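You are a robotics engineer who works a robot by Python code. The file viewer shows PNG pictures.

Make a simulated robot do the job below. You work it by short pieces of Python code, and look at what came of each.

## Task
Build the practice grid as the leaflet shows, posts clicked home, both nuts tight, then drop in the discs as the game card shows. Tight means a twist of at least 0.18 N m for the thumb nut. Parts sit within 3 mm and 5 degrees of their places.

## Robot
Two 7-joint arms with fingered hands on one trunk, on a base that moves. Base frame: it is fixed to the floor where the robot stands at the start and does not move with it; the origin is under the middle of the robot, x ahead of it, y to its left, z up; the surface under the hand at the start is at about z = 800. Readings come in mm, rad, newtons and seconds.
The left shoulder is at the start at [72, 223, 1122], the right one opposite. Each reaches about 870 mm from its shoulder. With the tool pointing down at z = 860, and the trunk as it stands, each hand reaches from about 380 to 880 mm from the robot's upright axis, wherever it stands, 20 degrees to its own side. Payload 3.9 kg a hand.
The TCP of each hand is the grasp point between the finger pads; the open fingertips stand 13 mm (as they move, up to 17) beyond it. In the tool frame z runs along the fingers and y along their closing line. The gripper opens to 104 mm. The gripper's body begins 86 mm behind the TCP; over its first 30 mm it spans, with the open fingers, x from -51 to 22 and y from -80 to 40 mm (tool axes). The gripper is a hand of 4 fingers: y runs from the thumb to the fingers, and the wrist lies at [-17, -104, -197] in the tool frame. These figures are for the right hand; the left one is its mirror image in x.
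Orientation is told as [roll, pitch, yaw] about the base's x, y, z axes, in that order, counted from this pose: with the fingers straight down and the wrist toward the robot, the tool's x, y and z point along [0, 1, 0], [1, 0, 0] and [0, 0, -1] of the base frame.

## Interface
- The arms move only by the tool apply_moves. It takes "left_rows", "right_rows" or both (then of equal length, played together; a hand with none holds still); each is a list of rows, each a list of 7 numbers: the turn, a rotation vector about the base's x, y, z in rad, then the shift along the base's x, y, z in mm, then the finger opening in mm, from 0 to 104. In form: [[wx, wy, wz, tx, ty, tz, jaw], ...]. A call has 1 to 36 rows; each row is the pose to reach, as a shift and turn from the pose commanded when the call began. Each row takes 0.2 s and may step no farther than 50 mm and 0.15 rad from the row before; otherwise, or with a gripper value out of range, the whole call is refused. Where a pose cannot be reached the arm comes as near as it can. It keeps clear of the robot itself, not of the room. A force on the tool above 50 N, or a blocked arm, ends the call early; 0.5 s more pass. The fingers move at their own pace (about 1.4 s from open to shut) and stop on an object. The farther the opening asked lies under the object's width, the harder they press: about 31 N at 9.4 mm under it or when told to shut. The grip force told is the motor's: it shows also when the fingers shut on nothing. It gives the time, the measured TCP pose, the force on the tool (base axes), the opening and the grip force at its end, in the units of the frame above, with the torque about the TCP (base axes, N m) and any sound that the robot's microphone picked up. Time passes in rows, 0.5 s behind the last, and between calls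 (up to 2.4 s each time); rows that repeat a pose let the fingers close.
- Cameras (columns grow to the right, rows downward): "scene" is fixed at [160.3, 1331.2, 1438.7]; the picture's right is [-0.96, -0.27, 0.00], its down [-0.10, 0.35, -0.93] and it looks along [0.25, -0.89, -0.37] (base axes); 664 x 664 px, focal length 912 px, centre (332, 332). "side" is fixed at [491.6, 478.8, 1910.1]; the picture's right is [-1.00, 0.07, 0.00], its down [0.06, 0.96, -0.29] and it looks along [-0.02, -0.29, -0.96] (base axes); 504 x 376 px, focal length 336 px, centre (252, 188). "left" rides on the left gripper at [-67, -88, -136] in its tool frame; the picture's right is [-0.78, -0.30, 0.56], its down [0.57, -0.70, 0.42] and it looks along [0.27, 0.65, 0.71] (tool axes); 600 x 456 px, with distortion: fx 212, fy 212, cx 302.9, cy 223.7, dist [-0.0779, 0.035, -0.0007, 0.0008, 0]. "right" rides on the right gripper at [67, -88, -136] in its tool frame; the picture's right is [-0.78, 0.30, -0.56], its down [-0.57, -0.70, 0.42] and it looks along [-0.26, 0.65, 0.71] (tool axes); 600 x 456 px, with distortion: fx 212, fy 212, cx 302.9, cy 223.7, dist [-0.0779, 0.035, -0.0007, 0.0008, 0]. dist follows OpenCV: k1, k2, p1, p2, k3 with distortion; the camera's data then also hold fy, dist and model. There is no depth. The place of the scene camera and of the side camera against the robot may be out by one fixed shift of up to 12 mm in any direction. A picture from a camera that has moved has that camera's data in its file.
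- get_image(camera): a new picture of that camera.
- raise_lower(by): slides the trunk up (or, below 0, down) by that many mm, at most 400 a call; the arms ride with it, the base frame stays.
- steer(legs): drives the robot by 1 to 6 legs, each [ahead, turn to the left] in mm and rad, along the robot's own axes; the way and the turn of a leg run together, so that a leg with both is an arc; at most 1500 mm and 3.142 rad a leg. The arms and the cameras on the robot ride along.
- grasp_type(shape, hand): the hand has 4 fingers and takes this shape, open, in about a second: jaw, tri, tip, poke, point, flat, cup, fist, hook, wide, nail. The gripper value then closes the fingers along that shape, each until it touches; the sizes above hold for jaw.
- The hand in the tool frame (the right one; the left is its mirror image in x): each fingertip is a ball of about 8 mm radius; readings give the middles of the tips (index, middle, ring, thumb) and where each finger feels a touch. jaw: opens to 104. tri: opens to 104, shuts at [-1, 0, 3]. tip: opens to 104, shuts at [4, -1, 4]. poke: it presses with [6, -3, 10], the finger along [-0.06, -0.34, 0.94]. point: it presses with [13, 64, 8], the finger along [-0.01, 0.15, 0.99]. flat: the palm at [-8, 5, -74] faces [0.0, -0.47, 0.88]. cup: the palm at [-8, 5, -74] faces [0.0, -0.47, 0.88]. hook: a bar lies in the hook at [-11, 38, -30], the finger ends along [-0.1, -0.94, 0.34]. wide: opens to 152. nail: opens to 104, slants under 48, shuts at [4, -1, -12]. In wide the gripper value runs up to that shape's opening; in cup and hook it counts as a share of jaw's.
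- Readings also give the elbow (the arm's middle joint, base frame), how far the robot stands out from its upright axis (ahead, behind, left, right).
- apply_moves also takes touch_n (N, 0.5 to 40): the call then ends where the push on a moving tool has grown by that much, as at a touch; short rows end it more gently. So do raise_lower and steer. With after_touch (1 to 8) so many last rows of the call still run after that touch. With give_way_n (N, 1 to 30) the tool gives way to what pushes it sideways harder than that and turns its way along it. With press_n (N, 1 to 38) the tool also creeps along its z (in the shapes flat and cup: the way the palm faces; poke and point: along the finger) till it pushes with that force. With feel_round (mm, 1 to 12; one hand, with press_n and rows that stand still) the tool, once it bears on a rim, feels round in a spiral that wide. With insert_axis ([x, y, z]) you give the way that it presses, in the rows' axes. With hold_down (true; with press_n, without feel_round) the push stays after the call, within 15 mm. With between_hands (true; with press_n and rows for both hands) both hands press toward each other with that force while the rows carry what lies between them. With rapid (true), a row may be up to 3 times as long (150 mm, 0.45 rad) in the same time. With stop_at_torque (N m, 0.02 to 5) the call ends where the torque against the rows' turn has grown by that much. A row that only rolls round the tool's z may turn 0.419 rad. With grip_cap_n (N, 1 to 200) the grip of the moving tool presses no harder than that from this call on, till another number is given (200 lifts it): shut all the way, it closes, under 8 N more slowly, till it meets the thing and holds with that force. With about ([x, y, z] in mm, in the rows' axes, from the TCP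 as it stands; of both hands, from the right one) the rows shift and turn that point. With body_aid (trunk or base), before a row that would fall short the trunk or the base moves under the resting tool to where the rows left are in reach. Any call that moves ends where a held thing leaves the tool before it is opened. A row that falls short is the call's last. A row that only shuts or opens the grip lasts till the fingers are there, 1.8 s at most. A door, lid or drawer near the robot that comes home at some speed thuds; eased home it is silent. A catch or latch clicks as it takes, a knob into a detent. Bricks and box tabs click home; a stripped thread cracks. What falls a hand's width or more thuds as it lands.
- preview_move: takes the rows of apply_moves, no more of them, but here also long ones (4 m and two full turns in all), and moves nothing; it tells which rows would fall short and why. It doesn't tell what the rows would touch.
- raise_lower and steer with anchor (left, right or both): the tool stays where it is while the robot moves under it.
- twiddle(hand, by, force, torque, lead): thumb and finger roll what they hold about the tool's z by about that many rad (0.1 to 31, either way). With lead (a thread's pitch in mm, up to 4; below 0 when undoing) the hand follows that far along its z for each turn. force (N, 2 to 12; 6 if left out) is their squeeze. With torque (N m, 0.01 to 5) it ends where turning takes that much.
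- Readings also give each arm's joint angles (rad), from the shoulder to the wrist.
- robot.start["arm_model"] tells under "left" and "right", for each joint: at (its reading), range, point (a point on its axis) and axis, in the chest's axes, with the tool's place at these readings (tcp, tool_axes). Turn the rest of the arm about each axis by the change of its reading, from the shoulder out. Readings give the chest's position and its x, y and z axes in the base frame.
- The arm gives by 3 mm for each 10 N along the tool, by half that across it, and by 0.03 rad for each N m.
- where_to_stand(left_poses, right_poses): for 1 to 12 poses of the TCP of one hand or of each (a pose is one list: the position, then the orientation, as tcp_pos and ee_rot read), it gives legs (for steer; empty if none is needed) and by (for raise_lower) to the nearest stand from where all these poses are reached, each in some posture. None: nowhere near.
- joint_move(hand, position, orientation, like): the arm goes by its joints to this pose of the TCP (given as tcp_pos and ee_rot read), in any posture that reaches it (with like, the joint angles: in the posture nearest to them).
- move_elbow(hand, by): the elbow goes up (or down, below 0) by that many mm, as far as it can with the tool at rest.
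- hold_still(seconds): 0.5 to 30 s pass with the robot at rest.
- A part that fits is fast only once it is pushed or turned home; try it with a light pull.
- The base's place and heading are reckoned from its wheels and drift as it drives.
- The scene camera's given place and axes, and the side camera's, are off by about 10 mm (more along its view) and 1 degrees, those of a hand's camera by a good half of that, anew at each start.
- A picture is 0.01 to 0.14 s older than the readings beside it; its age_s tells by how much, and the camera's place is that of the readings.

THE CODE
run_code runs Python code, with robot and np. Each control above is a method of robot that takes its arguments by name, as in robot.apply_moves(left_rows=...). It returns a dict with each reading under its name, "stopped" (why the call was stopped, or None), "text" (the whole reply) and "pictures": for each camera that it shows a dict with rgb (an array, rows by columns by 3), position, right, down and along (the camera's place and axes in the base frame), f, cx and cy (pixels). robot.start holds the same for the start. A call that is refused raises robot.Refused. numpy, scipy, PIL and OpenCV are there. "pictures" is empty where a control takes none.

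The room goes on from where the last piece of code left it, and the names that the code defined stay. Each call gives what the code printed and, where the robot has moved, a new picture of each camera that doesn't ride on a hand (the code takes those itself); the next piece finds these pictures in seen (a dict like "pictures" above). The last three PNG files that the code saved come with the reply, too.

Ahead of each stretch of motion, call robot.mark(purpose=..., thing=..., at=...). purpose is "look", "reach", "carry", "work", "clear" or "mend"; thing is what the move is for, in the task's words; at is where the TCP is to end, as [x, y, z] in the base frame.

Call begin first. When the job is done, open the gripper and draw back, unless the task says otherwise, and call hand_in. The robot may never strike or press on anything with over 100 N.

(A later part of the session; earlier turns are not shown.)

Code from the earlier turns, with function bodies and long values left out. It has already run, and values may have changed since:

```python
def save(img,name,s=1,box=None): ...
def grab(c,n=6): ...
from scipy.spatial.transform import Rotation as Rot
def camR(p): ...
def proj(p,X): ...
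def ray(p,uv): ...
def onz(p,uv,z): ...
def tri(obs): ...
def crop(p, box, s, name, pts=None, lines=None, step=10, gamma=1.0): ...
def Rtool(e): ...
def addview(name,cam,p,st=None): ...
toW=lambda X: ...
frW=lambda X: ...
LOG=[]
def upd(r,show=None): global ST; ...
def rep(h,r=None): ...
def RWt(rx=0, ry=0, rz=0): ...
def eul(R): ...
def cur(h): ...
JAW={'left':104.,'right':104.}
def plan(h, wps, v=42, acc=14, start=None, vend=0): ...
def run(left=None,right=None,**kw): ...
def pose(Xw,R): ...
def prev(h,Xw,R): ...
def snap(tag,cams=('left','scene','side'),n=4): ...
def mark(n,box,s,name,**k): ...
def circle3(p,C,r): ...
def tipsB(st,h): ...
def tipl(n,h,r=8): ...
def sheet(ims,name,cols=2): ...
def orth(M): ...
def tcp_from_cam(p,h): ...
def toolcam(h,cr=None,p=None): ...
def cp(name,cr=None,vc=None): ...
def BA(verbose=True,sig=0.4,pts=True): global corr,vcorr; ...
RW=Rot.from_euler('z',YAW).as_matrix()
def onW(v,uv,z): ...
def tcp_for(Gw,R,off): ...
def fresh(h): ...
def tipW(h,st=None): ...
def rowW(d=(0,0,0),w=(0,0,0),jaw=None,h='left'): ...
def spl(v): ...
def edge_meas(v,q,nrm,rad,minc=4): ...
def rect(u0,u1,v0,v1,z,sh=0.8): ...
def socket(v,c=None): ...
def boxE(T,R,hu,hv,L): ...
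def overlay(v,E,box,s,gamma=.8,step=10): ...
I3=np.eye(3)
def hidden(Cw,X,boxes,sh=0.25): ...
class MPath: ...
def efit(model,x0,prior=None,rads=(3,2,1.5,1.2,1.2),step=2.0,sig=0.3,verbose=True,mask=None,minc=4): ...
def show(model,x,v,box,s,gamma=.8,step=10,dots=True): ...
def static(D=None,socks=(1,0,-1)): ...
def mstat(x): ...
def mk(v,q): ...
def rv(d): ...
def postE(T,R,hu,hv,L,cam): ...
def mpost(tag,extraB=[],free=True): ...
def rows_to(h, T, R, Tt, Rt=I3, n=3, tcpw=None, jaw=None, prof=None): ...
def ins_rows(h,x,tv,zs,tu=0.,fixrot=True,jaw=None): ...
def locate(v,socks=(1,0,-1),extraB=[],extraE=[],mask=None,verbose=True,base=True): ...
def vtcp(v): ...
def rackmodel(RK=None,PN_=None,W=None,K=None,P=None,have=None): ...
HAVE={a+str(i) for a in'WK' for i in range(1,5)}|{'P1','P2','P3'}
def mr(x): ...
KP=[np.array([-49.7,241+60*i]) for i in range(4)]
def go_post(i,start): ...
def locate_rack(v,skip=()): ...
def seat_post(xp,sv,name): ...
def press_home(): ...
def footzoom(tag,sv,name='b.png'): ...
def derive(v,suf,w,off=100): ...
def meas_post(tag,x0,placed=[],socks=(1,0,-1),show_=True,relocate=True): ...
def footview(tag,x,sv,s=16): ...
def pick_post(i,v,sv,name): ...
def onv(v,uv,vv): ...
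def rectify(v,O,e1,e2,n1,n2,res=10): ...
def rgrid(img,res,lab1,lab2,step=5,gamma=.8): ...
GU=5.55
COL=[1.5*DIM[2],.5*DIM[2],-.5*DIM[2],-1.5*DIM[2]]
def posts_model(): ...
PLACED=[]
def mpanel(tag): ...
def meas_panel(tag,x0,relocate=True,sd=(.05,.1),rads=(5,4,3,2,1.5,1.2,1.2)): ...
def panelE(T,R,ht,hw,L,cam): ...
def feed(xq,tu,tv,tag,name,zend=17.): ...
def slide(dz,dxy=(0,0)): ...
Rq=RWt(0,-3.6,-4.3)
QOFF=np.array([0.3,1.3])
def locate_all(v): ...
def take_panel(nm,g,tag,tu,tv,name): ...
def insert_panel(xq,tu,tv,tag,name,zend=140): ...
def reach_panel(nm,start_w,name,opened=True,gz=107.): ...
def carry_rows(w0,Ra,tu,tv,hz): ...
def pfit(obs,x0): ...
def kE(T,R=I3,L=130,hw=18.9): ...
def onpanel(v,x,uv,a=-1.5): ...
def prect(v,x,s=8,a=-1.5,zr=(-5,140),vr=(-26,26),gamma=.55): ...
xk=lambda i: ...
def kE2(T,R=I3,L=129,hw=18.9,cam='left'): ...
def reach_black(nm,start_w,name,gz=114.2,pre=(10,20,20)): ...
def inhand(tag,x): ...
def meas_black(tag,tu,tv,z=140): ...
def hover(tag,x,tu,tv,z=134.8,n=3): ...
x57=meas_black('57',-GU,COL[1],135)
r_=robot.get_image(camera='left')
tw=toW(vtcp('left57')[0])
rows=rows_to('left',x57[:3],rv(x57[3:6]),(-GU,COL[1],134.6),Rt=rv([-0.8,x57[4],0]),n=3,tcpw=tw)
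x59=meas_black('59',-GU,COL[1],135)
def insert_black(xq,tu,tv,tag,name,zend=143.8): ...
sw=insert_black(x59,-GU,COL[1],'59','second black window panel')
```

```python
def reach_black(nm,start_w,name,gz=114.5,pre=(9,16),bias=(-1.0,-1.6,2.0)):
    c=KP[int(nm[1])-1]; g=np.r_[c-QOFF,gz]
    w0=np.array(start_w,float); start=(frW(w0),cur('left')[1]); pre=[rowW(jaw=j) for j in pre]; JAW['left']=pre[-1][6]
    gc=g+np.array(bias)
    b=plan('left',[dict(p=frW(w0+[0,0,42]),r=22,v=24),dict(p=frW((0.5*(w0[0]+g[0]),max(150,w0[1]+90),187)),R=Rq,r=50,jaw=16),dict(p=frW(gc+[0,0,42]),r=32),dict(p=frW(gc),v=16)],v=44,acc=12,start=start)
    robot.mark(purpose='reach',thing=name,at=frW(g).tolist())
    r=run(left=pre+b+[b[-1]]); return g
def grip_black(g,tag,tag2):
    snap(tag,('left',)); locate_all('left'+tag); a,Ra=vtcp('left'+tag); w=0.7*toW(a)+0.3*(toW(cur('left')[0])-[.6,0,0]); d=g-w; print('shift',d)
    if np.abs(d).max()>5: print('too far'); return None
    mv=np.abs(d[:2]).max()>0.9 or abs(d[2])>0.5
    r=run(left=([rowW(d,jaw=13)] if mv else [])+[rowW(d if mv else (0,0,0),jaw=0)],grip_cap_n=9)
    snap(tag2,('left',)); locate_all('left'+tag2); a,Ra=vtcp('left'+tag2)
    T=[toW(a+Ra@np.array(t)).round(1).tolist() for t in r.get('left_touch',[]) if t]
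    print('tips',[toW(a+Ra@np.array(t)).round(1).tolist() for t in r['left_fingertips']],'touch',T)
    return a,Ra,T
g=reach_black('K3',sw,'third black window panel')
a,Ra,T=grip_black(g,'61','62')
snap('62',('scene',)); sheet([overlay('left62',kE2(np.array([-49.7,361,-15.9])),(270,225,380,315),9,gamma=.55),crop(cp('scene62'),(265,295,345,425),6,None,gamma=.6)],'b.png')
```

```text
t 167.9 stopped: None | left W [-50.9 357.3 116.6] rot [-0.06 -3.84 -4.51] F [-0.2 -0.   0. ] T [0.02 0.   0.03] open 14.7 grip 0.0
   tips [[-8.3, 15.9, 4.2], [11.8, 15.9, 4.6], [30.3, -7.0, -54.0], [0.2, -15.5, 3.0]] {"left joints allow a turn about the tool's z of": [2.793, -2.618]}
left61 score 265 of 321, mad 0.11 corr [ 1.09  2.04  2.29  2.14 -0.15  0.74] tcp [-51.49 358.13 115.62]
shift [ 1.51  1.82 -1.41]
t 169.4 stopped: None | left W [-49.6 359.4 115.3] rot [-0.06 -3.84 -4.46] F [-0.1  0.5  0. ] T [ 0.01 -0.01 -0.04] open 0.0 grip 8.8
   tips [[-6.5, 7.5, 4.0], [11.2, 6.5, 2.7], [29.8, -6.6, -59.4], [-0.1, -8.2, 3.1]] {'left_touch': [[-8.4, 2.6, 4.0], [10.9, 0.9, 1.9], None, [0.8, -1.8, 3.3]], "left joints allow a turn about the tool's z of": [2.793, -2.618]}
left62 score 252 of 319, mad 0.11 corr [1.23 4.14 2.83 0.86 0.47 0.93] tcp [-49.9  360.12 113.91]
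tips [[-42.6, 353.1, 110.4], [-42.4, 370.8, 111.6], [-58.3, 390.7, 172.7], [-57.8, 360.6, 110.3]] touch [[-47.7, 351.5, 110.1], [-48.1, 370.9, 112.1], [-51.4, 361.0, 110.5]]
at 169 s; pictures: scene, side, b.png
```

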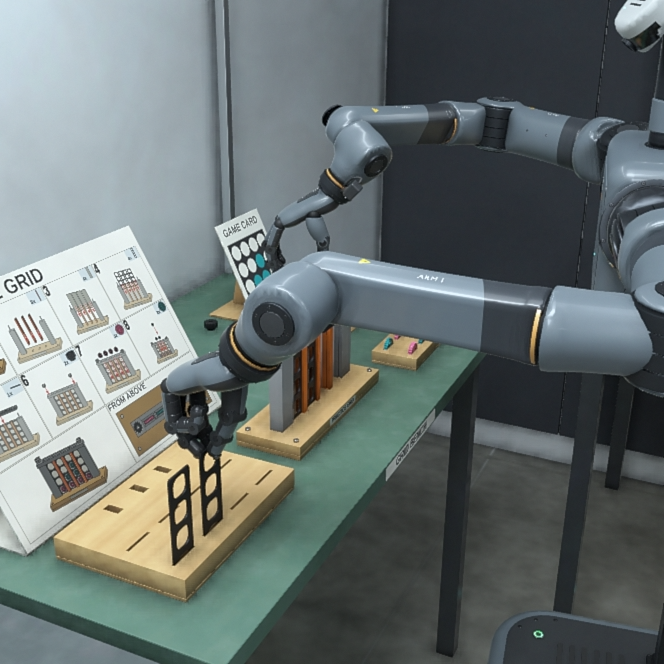

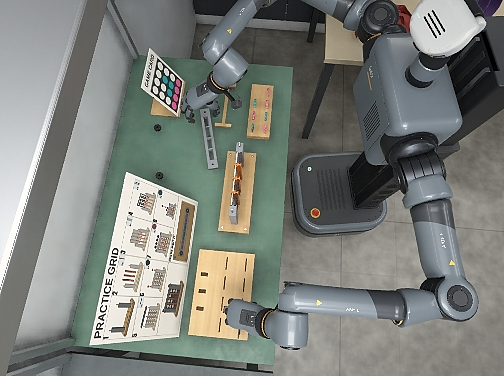

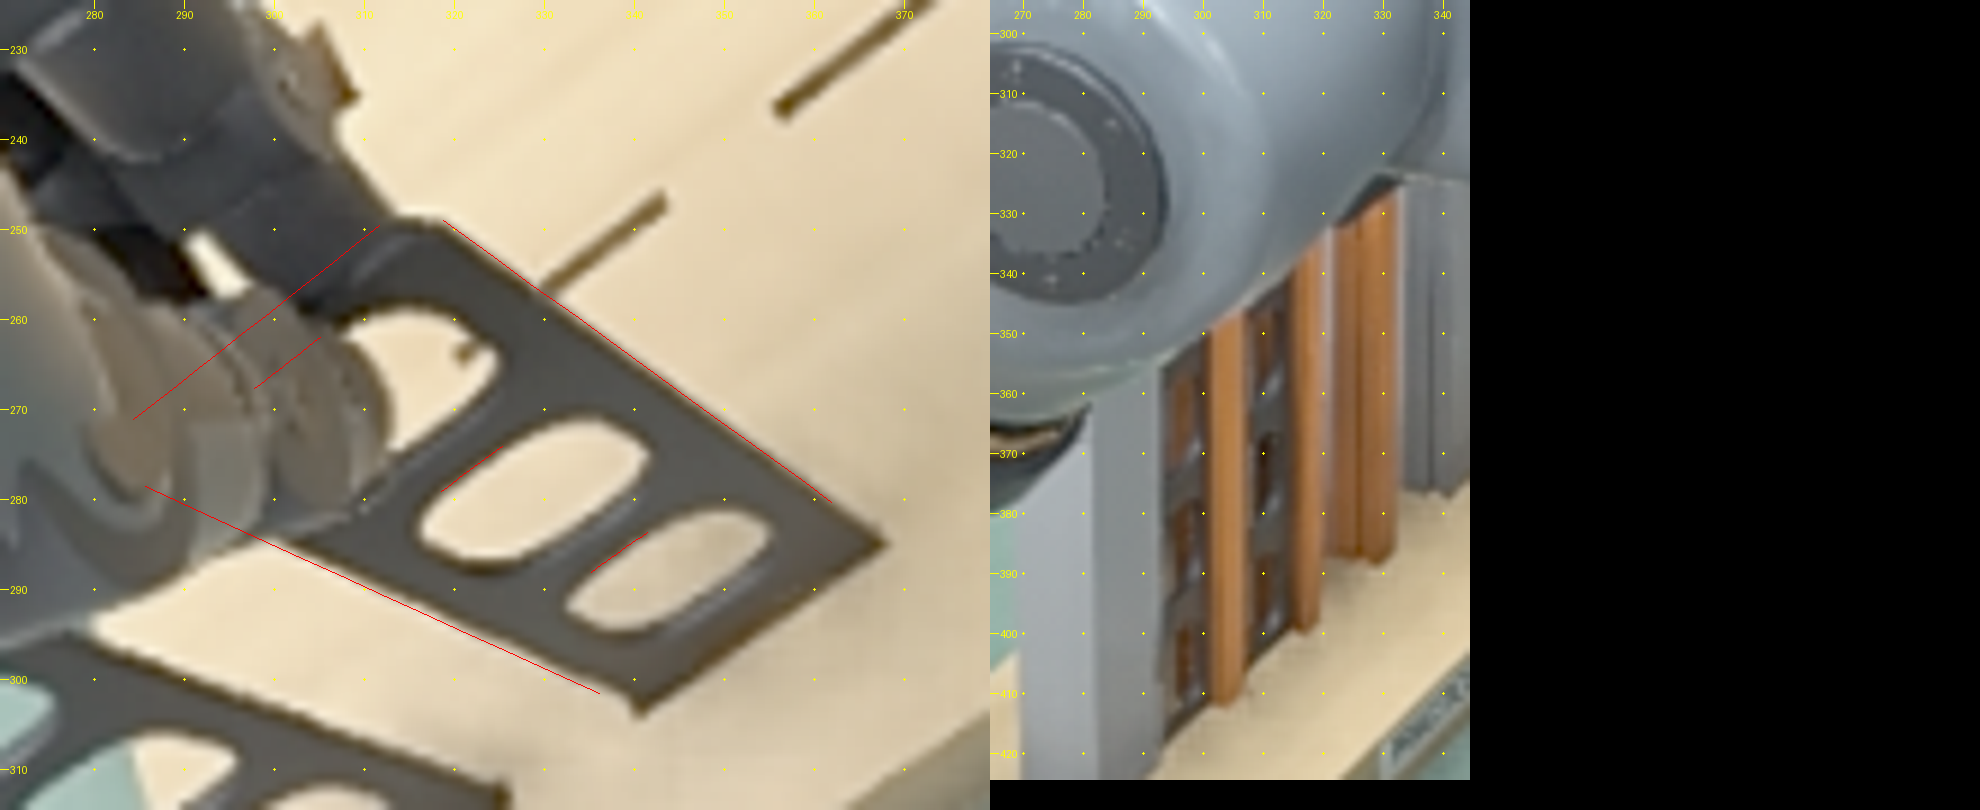

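```python
HAVE.discard('K3'); w0=toW(a); hz=w0[2]+15.9
rows,end=carry_rows(w0,Ra,-GU+4,COL[2]+0.5,hz)
robot.mark(purpose='carry',thing='third black window panel',at=frW((-GU,COL[2]-1,144)).tolist())
r=run(left=rows+[rows[-1]]*2); print(end,r['left_joint angles'],r['left_elbow'])
snap('63'); x63=meas_black('63',-GU,COL[2],139)
```

```text
t 173.6 stopped: None | left W [ -0.8 -22.9 269.7] rot [-0.06 -4.81 -6.52] F [ 0.5  0.2 -0.7] T [ 0.   -0.01  0.02] open 0.0 grip 8.7
   tips [[-6.5, 7.5, 4.0], [11.1, 5.4, 2.2], [30.0, -5.2, -64.7], [0.0, -7.4, 3.0]] {'left_mean force': [-0.19, -0.17, -0.37], 'left_touch': [[-6.5, 1.1, 3.9], [11.8, 0.5, 3.3], None, [1.1, -1.7, 2.5]], 'right_mean force': [-0.12, -0.27, 0.01], "left joints allow a turn about the tool's z of": [1.571, -0.873]}
[ -2.35 -21.18 268.81] [-0.384, 2.398, 0.787, 2.281, 1.672, -0.754, 1.052] [141.8, 409.4, 1329.2]
left63 score 258 of 317, mad 0.09 corr [ 1.69  2.56  3.84  0.99 -0.76 -0.33] tcp [ -1.38 -23.54 270.71]
left63 n 62 mad 0.05 {}
scene63 n 67 mad 0.12 {5: -0.5}
panel [  0.65 -32.28 139.64  -4.15  -1.1   -3.68   1.47  18.79 130.  ] sd [0.13 0.11 0.38 0.09 0.12 0.19]
tcp in panel [  0.23  -0.83 131.36] touch [[1.3, -7.1, 127.1], [1.5, 11.1, 128.9], [-1.3, 0.5, 128.8]]
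at 174 s; pictures: scene, side, a.png
```

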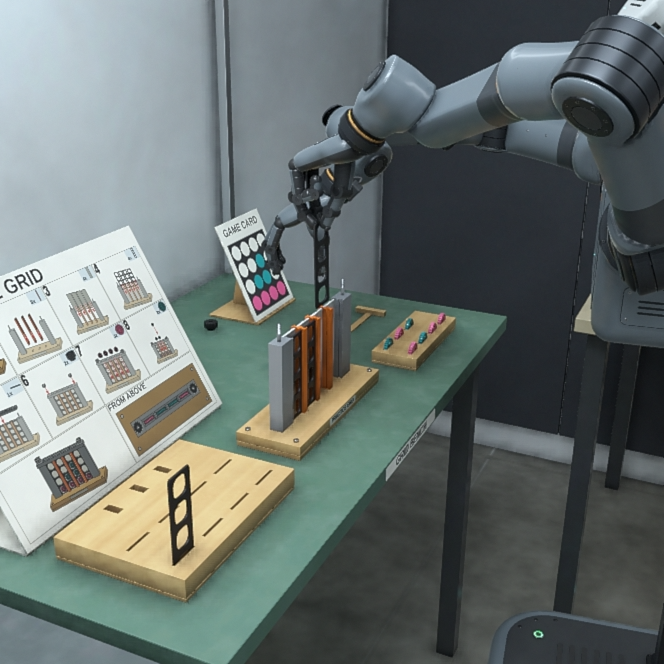

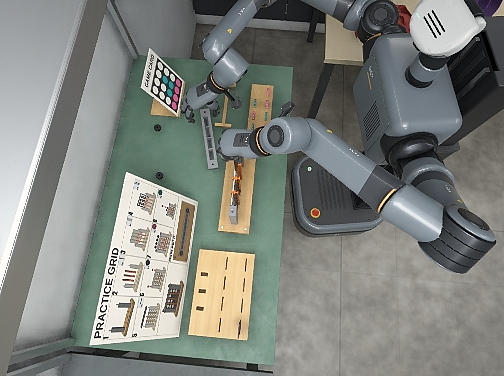

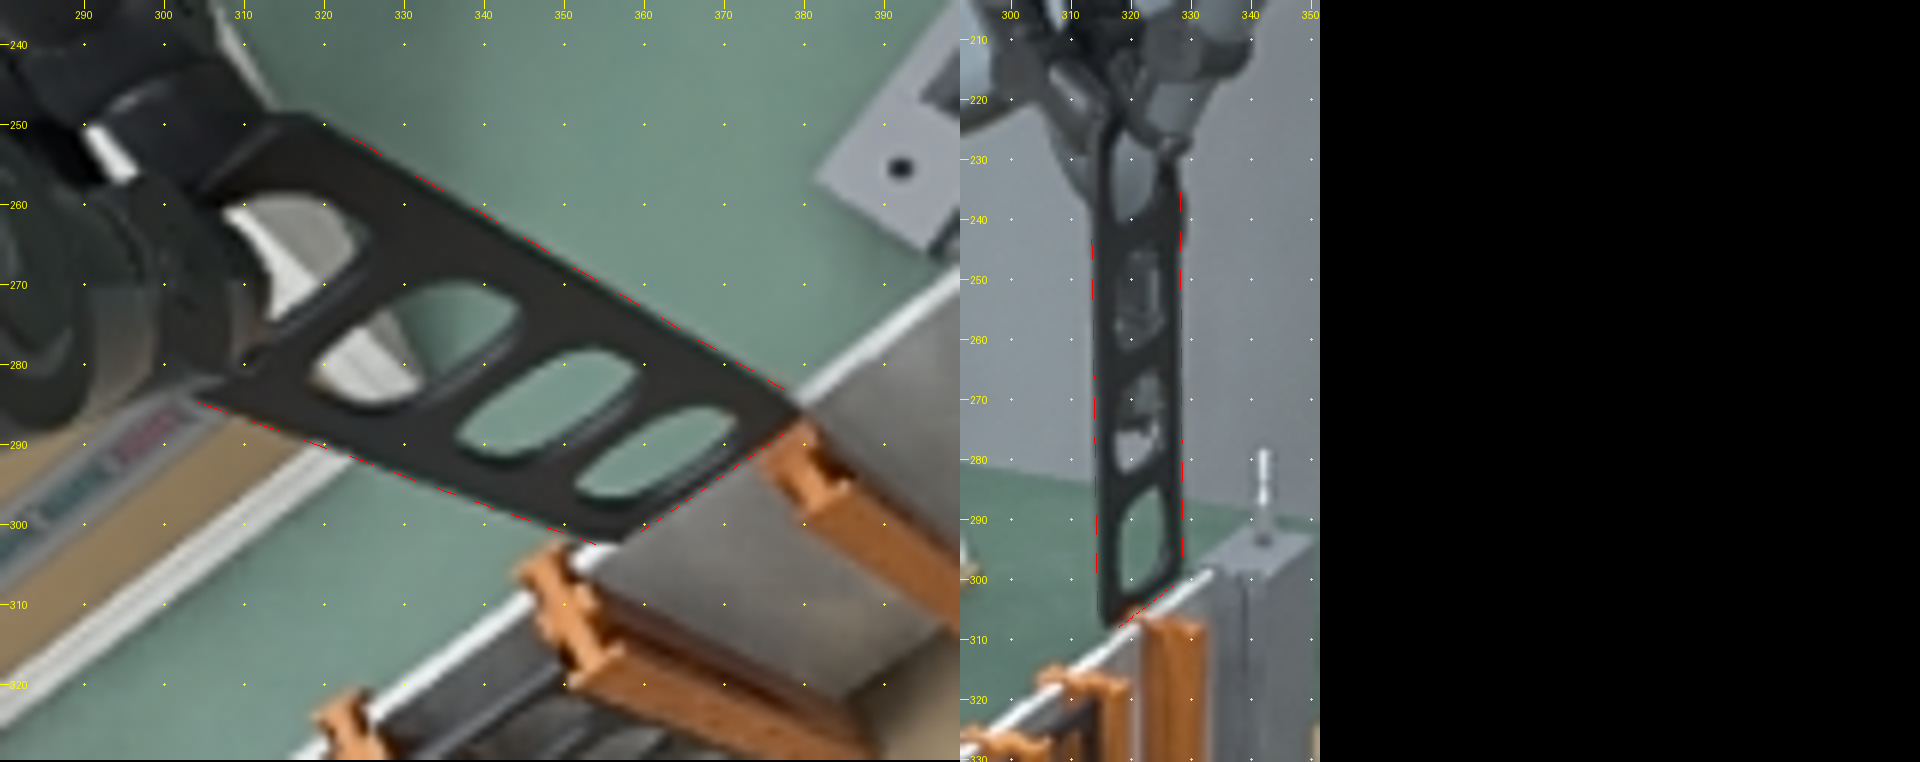

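```python
def hover(tag,x,tu,tv,z=135.,n=4):
    tw=toW(vtcp('left'+tag)[0])
    rows=rows_to('left',x[:3],rv(x[3:6]),(tu,tv,z),Rt=rv([x[3]*.1,x[4]*.6,0]),n=n,tcpw=tw,prof=[0.02,0.2,0.65,1])
    return run(left=rows+[rows[-1]])
r=hover('63',x63,-GU,COL[2])
snap('64'); x64=meas_black('64',-GU,COL[2],135)
```

```text
t 174.8 stopped: None | left W [ -6.8 -20.7 266.1] rot [ 3.55 -3.95 -2.85] F [0.4 0.8 0.4] T [0.03 0.01 0.02] open 0.0 grip 8.8
   tips [[-6.5, 7.5, 4.0], [11.1, 5.4, 2.2], [30.0, -5.2, -64.7], [0.0, -7.4, 3.0]] {'left_touch': [[-6.6, 0.7, 4.2], [11.2, 1.7, 3.3], None, [0.8, -1.5, 3.1]], "left joints allow a turn about the tool's z of": [1.571, -0.698]}
left64 score 275 of 328, mad 0.09 corr [2.34 0.19 3.11 1.13 0.63 0.16] tcp [ -6.54 -20.85 265.67]
left64 n 63 mad 0.06 {}
scene64 n 67 mad 0.04 {}
panel [ -6.29 -21.7  135.94  -0.86   0.02  -0.06   1.48  18.77 130.  ] sd [0.11 0.11 0.27 0.1  0.1  0.18]
tcp in panel [ -0.29  -1.09 129.73] touch [[0.4, -7.4, 125.1], [2.1, 10.2, 127.4], [-1.5, -0.0, 126.6]]
at 175 s; pictures: scene, side, a.png
```

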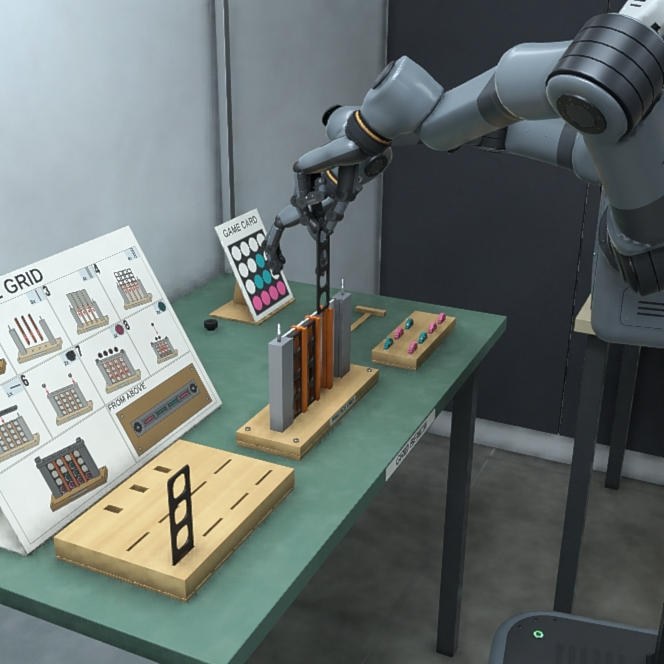

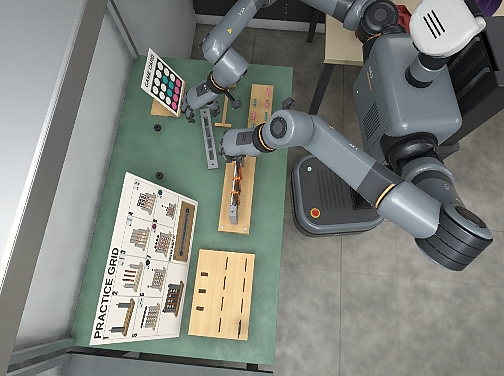

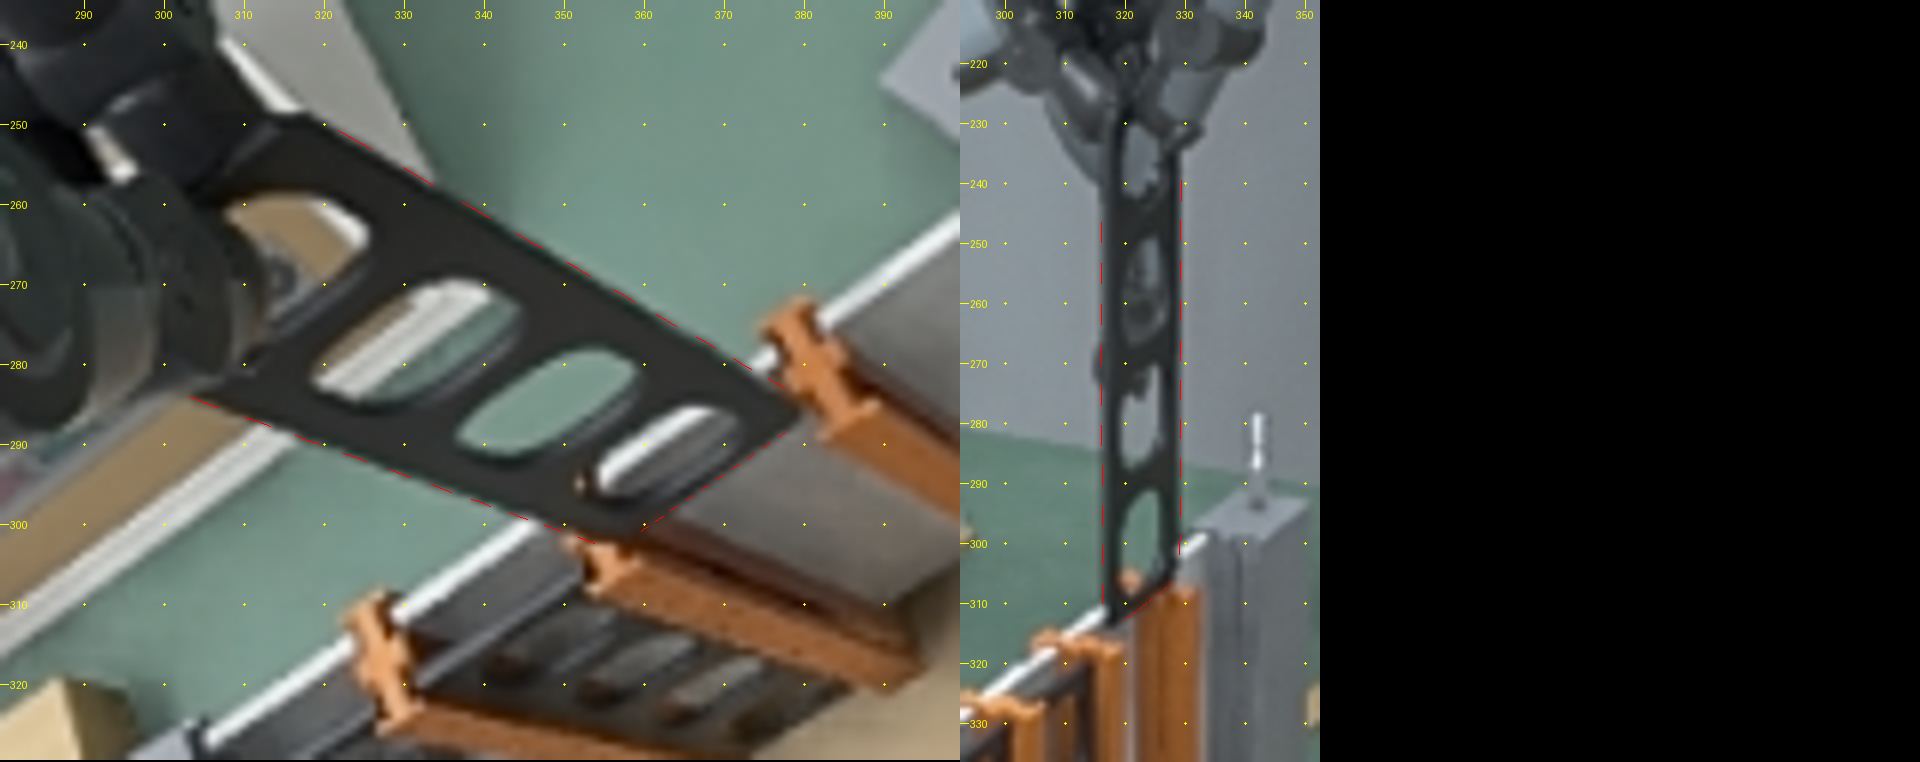

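```python
sw=insert_black(x64,-GU-0.2,COL[2],'64','third black window panel',zend=144.2); print(sw)
if sw is not None:
    snap('65'); 
    g=reach_black('K4',sw,'fourth black window panel',bias=(0,-0.5,1.0))
    a,Ra,T=grip_black(g,'66','67')
    snap('67',('scene',)); sheet([overlay('left67',kE2(np.array([-49.7,421,-15.9])),(270,225,380,315),9,gamma=.55),crop(cp('scene67'),(265,295,345,425),6,None,gamma=.6)],'b.png')
```

```text
t 176.5 stopped: None | left W [ -6.  -22.  242.8] rot [ 4.18 -4.18 -2.91] F [-0.5 -1.4  0.4] T [ 0.01 -0.03  0.01] open 0.0 grip 9.0
   tips [[-6.5, 7.5, 4.0], [11.1, 5.4, 2.2], [30.0, -5.2, -64.7], [0.0, -7.4, 3.0]] {'left_touch': [[-7.8, 0.9, 4.8], [11.9, 1.3, 3.5], None, [0.5, -2.2, 2.0]], "left joints allow a turn about the tool's z of": [1.571, -0.698]}
t 178.4 stopped: None | left W [ -5.9 -22.1 144.3] rot [ 4.3  -4.13 -2.91] F [2.4 1.1 1.4] T [ 0.   -0.01 -0.02] open 0.0 grip 8.9
   tips [[-6.5, 7.5, 4.0], [10.6, 7.7, 3.1], [30.0, -5.2, -64.7], [0.0, -7.4, 3.0]] {'left_touch': [[-8.4, 2.2, 3.4], [12.3, 1.5, 2.7], None, [1.3, -1.0, 2.6]], "left joints allow a turn about the tool's z of": [0.524, -0.524]}
[ -6.27 -22.71 144.2 ]
t 183.8 stopped: None | left W [-48.7 419.9 116.1] rot [-0.06 -3.38 -4.  ] F [0.7 0.3 0.5] T [ 0.02 -0.02  0.02] open 15.9 grip 0.1
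   tips [[-7.9, 15.8, 3.6], [10.9, 16.4, 3.3], [29.7, -6.6, -53.6], [0.4, -17.2, 3.5]] {"left joints allow a turn about the tool's z of": [0.349, 0.0]}
left66 score 174 of 187, mad 0.06 corr [-0.31  5.    2.63  1.49  0.99 -0.26] tcp [-50.12 419.56 115.47]
shift [-0.14  0.03 -1.16]
t 185.5 stopped: None | left W [-48.3 420.2 115.3] rot [-0.06 -3.38 -4.  ] F [ 0.1 -0.3  0. ] T [0. 0. 0.] open 1.4 grip 9.0
   tips [[-6.9, 7.2, 3.5], [10.9, 6.7, 3.4], [30.0, -6.8, -57.9], [-0.7, -7.6, 2.3]] {'left_touch': [[-7.6, 1.1, 3.0], [11.0, 1.3, 2.5], None, [0.1, -2.1, 3.0]], "left joints allow a turn about the tool's z of": [0.349, 0.0]}
left67 score 160 of 187, mad 0.10 corr [ 1.5   5.92  2.74  1.88  0.65 -0.9 ] tcp [-50.14 419.58 113.86]
tips [[-43.2, 412.2, 110.8], [-42.5, 430.0, 110.9], [-58.5, 450.0, 171.4], [-57.6, 419.4, 111.1]] touch [[-49.4, 411.9, 110.9], [-47.9, 430.5, 111.5], [-52.0, 419.8, 110.7]]
at 185 s; pictures: scene, side, b.png
```

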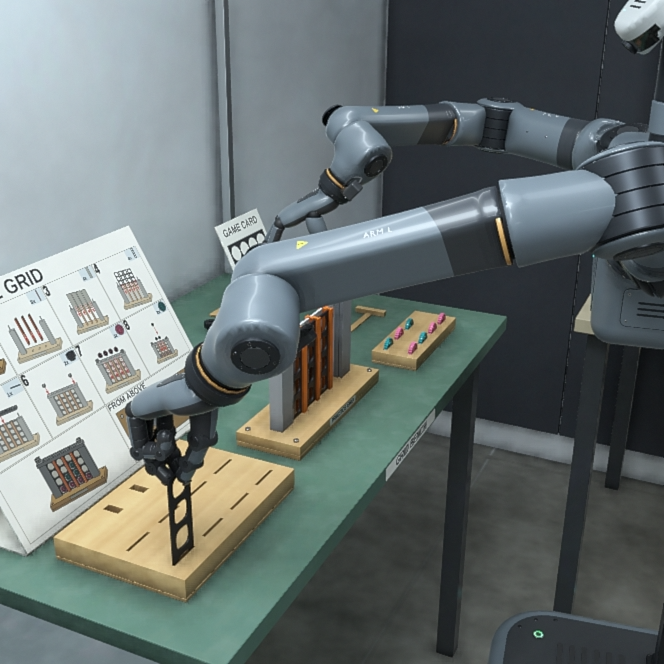

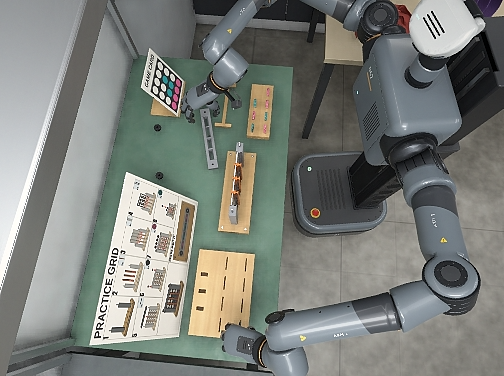

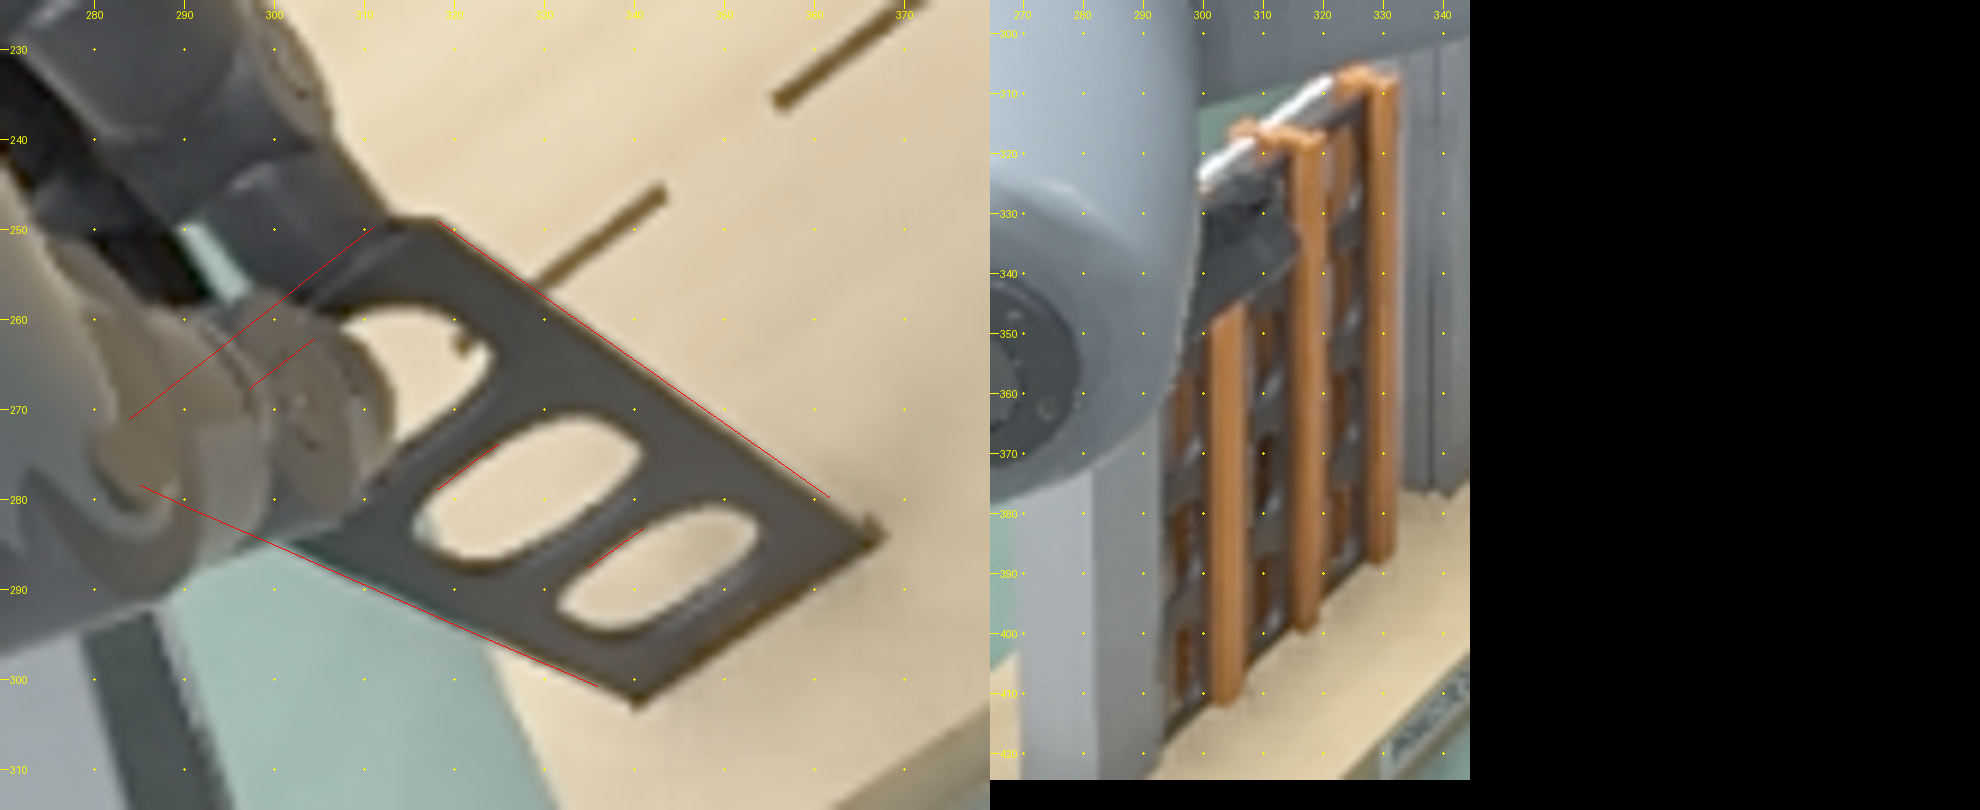

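```python
HAVE.discard('K4'); w0=toW(a); hz=w0[2]+15.9
rows,end=carry_rows(w0,Ra,-GU+1,COL[3]+3,hz)
# less yaw and a little more roll than for the white panels
n=len(rows)
for k in range(n):
    f=np.clip((k-3)/(n*0.5),0,1); w=Rot.from_rotvec(RW@np.radians([1.2,0,2.2])*f)*Rot.from_rotvec(rows[k][:3]); rows[k][:3]=[float(x) for x in w.as_rotvec()]
robot.mark(purpose='carry',thing='fourth black window panel',at=frW((-GU,COL[3]-1,144)).tolist())
r=run(left=rows+[rows[-1]]*2); print(end,r['left_joint angles'],r['left_elbow'])
snap('68'); x68=meas_black('68',-GU,COL[3],139)
```

```text
t 190.0 stopped: None | left W [ -5.5 -62.4 268.9] rot [ 1.03 -3.84 -4.17] F [-0.6  0.5 -0.8] T [ 0.01 -0.02  0.  ] open 1.2 grip 9.4
   tips [[-6.9, 7.2, 3.5], [11.7, 6.1, 2.7], [30.7, -4.1, -65.3], [-0.7, -7.6, 2.3]] {'left_mean force': [-0.35, -0.45, 0.08], 'left_touch': [[-8.5, 0.4, 3.3], [12.3, 1.6, 2.5], None, [0.1, -1.9, 2.6]], 'right_mean force': [0.02, 0.12, -0.21], "left joints allow a turn about the tool's z of": [1.571, -0.524]}
[ -5.35 -62.44 268.76] [-0.485, 2.48, 0.955, 2.276, 1.634, -0.846, 1.21] [163.1, 391.4, 1337.7]
left68 score 267 of 345, mad 0.10 corr [ 0.26  0.08  1.31  1.86 -0.73 -1.25] tcp [ -6.73 -63.58 269.56]
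left68 n 60 mad 0.05 {}
scene68 n 67 mad 0.11 {}
panel [ -8.42 -59.07 139.54   1.7    0.7   -0.52   1.5   18.8  130.  ] sd [0.12 0.11 0.32 0.09 0.12 0.21]
tcp in panel [  0.13  -0.63 130.11] touch [[0.3, -9.2, 126.9], [2.7, 11.5, 127.6], [-1.5, -0.5, 127.4]]
at 190 s; pictures: scene, side, a.png
```

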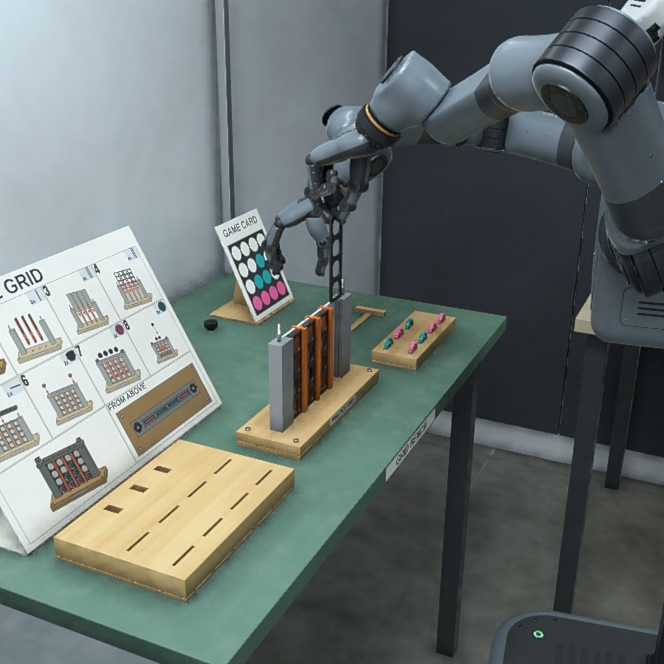

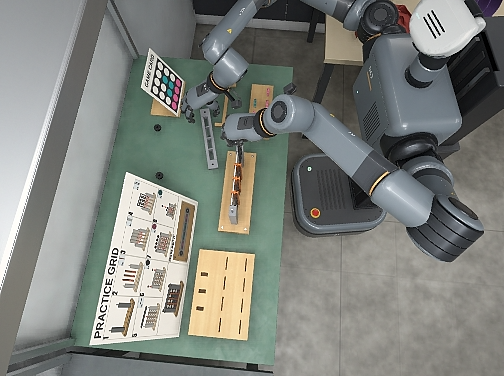

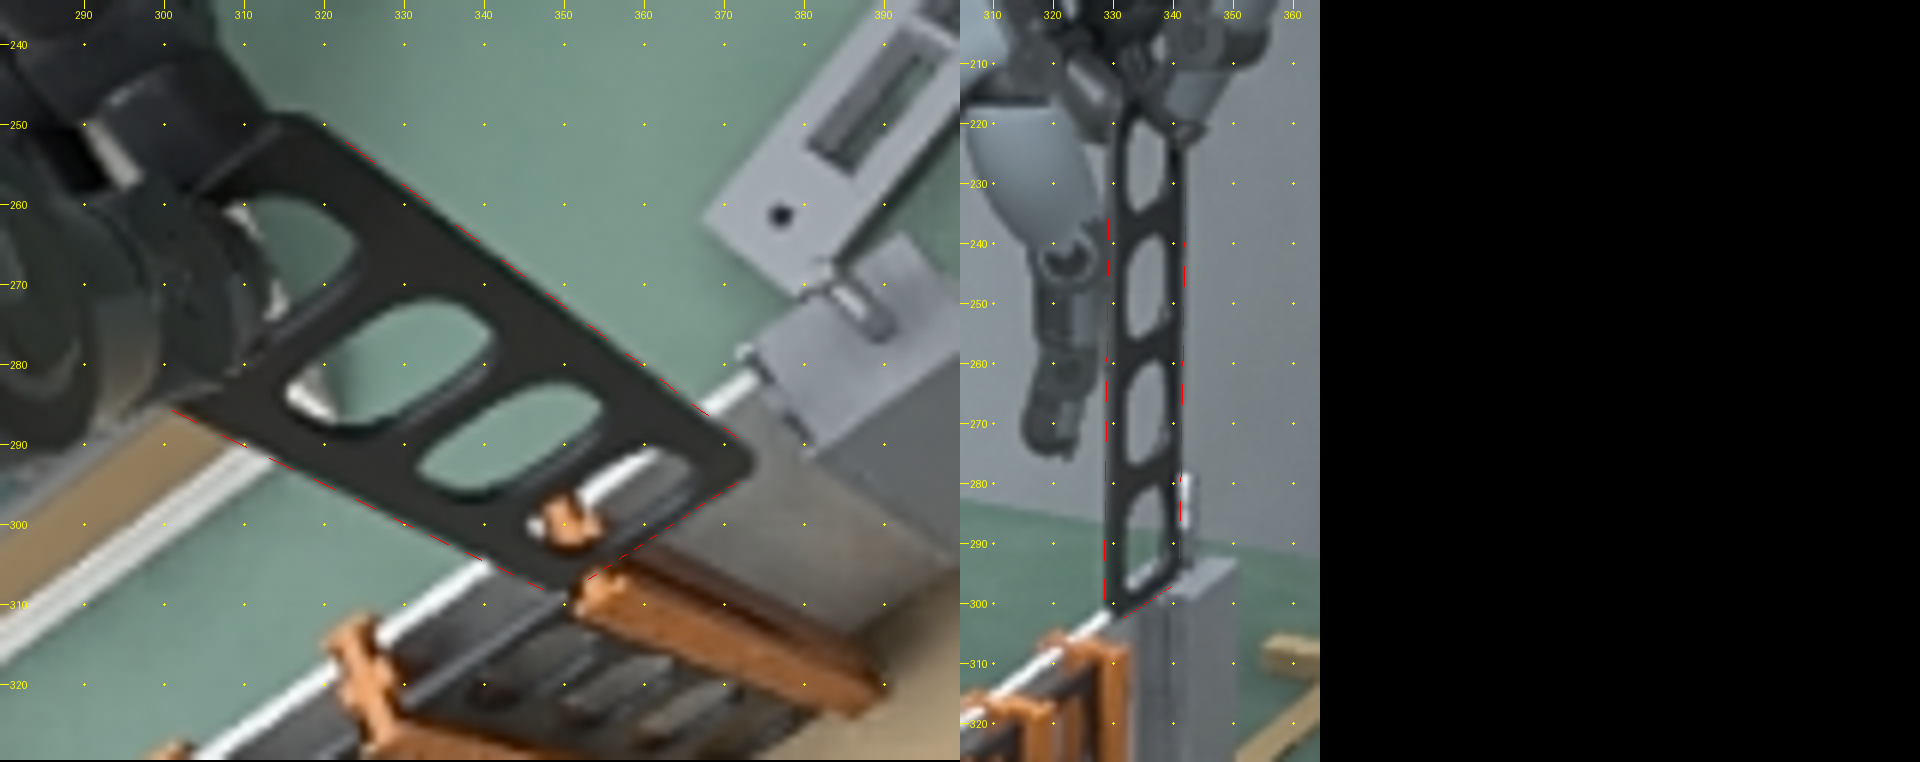

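```python
r=hover('68',x68,-GU,COL[3])
snap('69'); x69=meas_black('69',-GU,COL[3],135)
sw=None
if abs(x69[0]+GU)<1.6 and abs(x69[1]-COL[3])<1.6 and abs(x69[5])<1.5 and x69[2]>133.5:
    sw=insert_black(x69,-GU-0.2,COL[3],'69','fourth black window panel',zend=144.5); print(sw)
    snap('70'); sheet([crop(cp('left70'),(240,120,520,365),4,None,gamma=.6),crop(cp('scene70'),(275,255,365,405),6,None,gamma=.6)],'b.png')
```

```text
t 191.3 stopped: None | left W [ -3.5 -65.1 264.7] rot [-0.23 -4.41 -3.77] F [-0.2 -0.3  0.6] T [-0.02  0.01 -0.02] open 1.1 grip 9.0
   tips [[-6.9, 7.2, 3.5], [11.2, 6.5, 3.4], [30.7, -4.1, -65.3], [-0.7, -7.6, 2.3]] {'left_touch': [[-8.3, 1.1, 3.2], [11.6, 0.5, 3.7], None, [-0.1, -2.1, 3.0]], "left joints allow a turn about the tool's z of": [1.571, -0.524]}
left69 score 276 of 354, mad 0.10 corr [ 1.68  1.72  3.8  -0.45 -0.63 -0.51] tcp [ -4.02 -66.56 265.43]
left69 n 60 mad 0.05 {}
scene69 n 67 mad 0.19 {}
panel [ -4.55 -65.24 135.46   0.37   0.06   0.4    1.48  18.73 130.  ] sd [0.13 0.11 0.32 0.09 0.13 0.23]
tcp in panel [  0.39  -0.48 129.97] touch [[1.2, -8.9, 127.0], [2.0, 11.0, 126.2], [-1.5, -0.5, 126.8]]
t 192.8 stopped: None | left W [ -5.6 -64.  243.1] rot [-0.69 -4.81 -4.06] F [-0.1 -0.   0.2] T [-0.02  0.01  0.01] open 0.8 grip 8.9
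   tips [[-6.9, 7.2, 3.5], [11.5, 5.8, 3.6], [30.7, -4.1, -65.3], [-0.7, -7.6, 2.3]] {'left_touch': [[-8.2, 0.3, 3.1], [12.2, 0.1, 2.9], None, [0.0, -2.1, 3.0]], "left joints allow a turn about the tool's z of": [1.571, -0.524]}
t 194.9 stopped: None | left W [ -3.4 -64.6 144.3] rot [-0.69 -4.81 -4.06] F [ 0.1  0.  -0.2] T [0.03 0.04 0.  ] open 0.8 grip 8.7
   tips [[-6.9, 7.2, 3.5], [11.5, 5.8, 3.6], [30.7, -4.1, -65.3], [-1.2, -8.3, 1.9]] {'left_touch': [[-7.5, 1.0, 3.9], [10.6, 0.1, 3.7], None, [0.3, -2.9, 3.2]], "left joints allow a turn about the tool's z of": [0.524, -0.349]}
[ -4.7  -65.52 144.5 ]
at 195 s; pictures: scene, side, a.png
```

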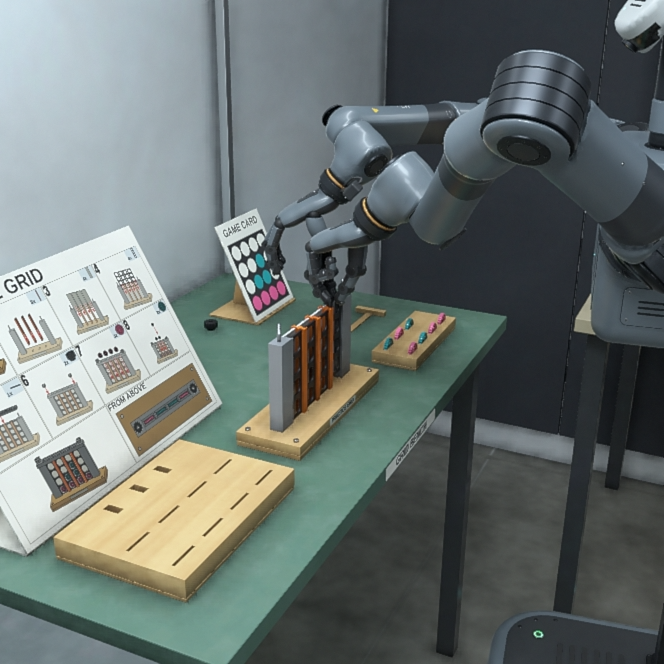

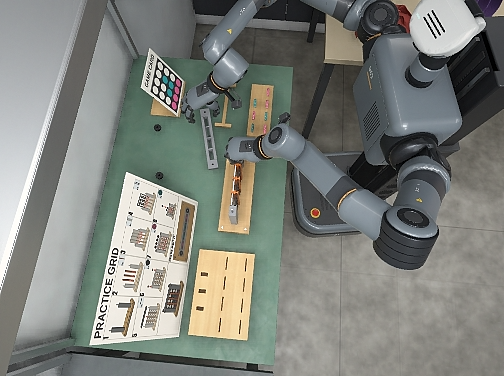

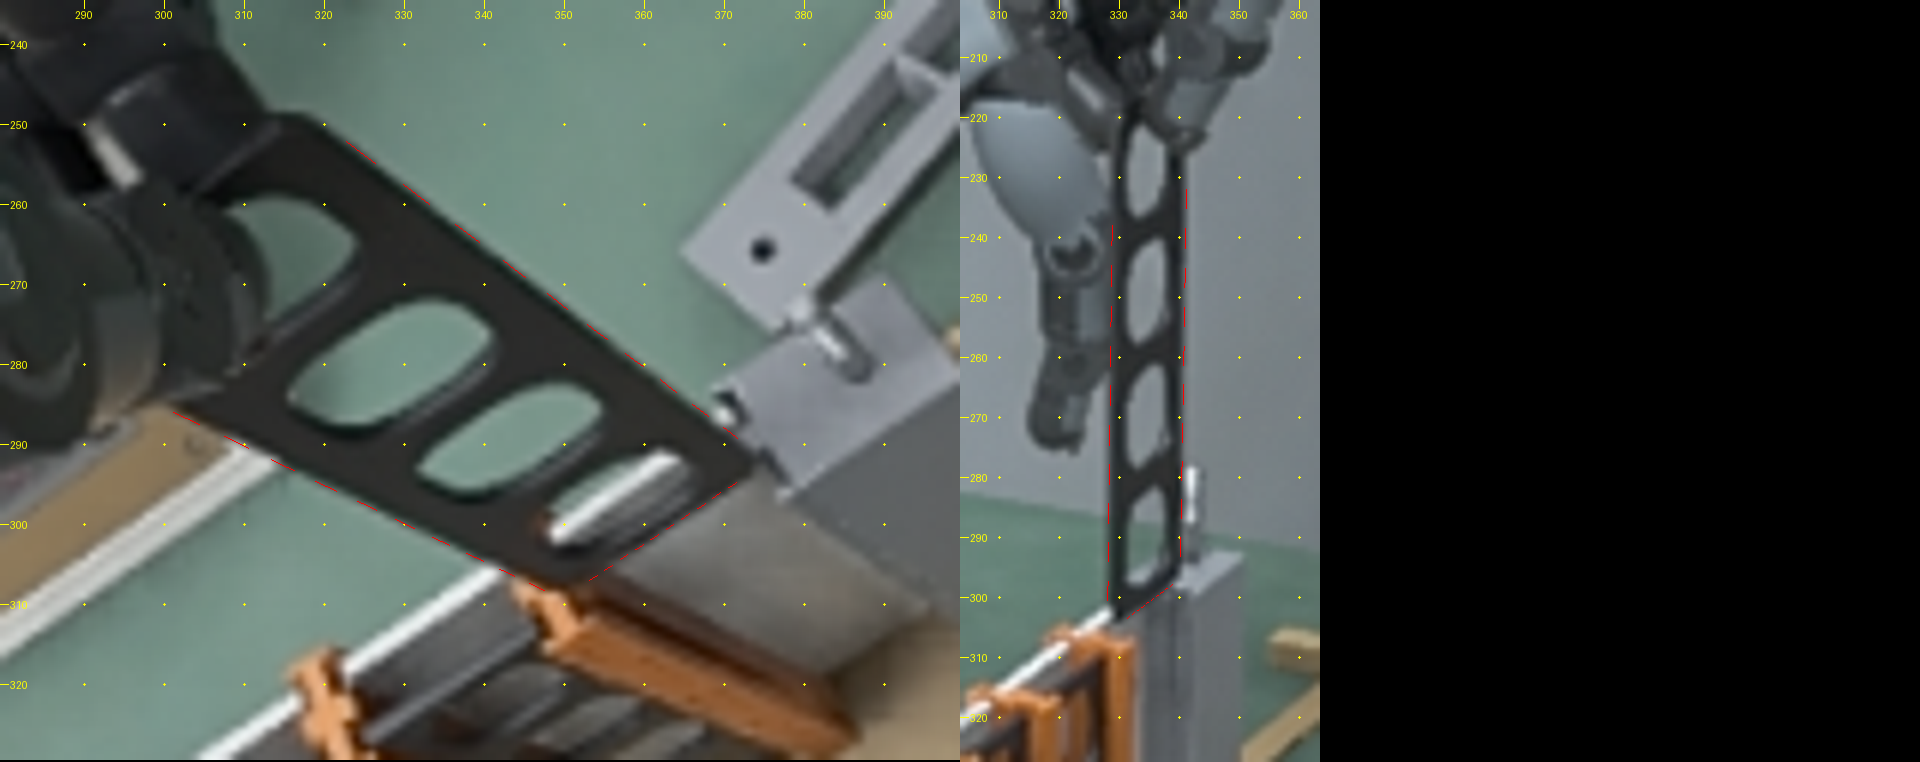

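```python
E,B=posts_model(); locate('left70',socks=(),extraE=E,extraB=B+PLACED)
crop(cp('left70'),(0,0,600,456),3,'a.png',step=0,gamma=.8)
crop(cp('left69'),(0,0,600,456),3,'b.png',step=0,gamma=.8)
snap('70',('right',)); crop(cp('right70'),(0,0,600,456),3,'c.png',step=0,gamma=.8)
```

```text
left70 score 397 of 537, mad 0.13 corr [ 2.24  0.32  3.08  0.99 -0.3   0.45] tcp [ -4.63 -65.81 143.9 ]
at 195 s; pictures: a.png, b.png, c.png
```

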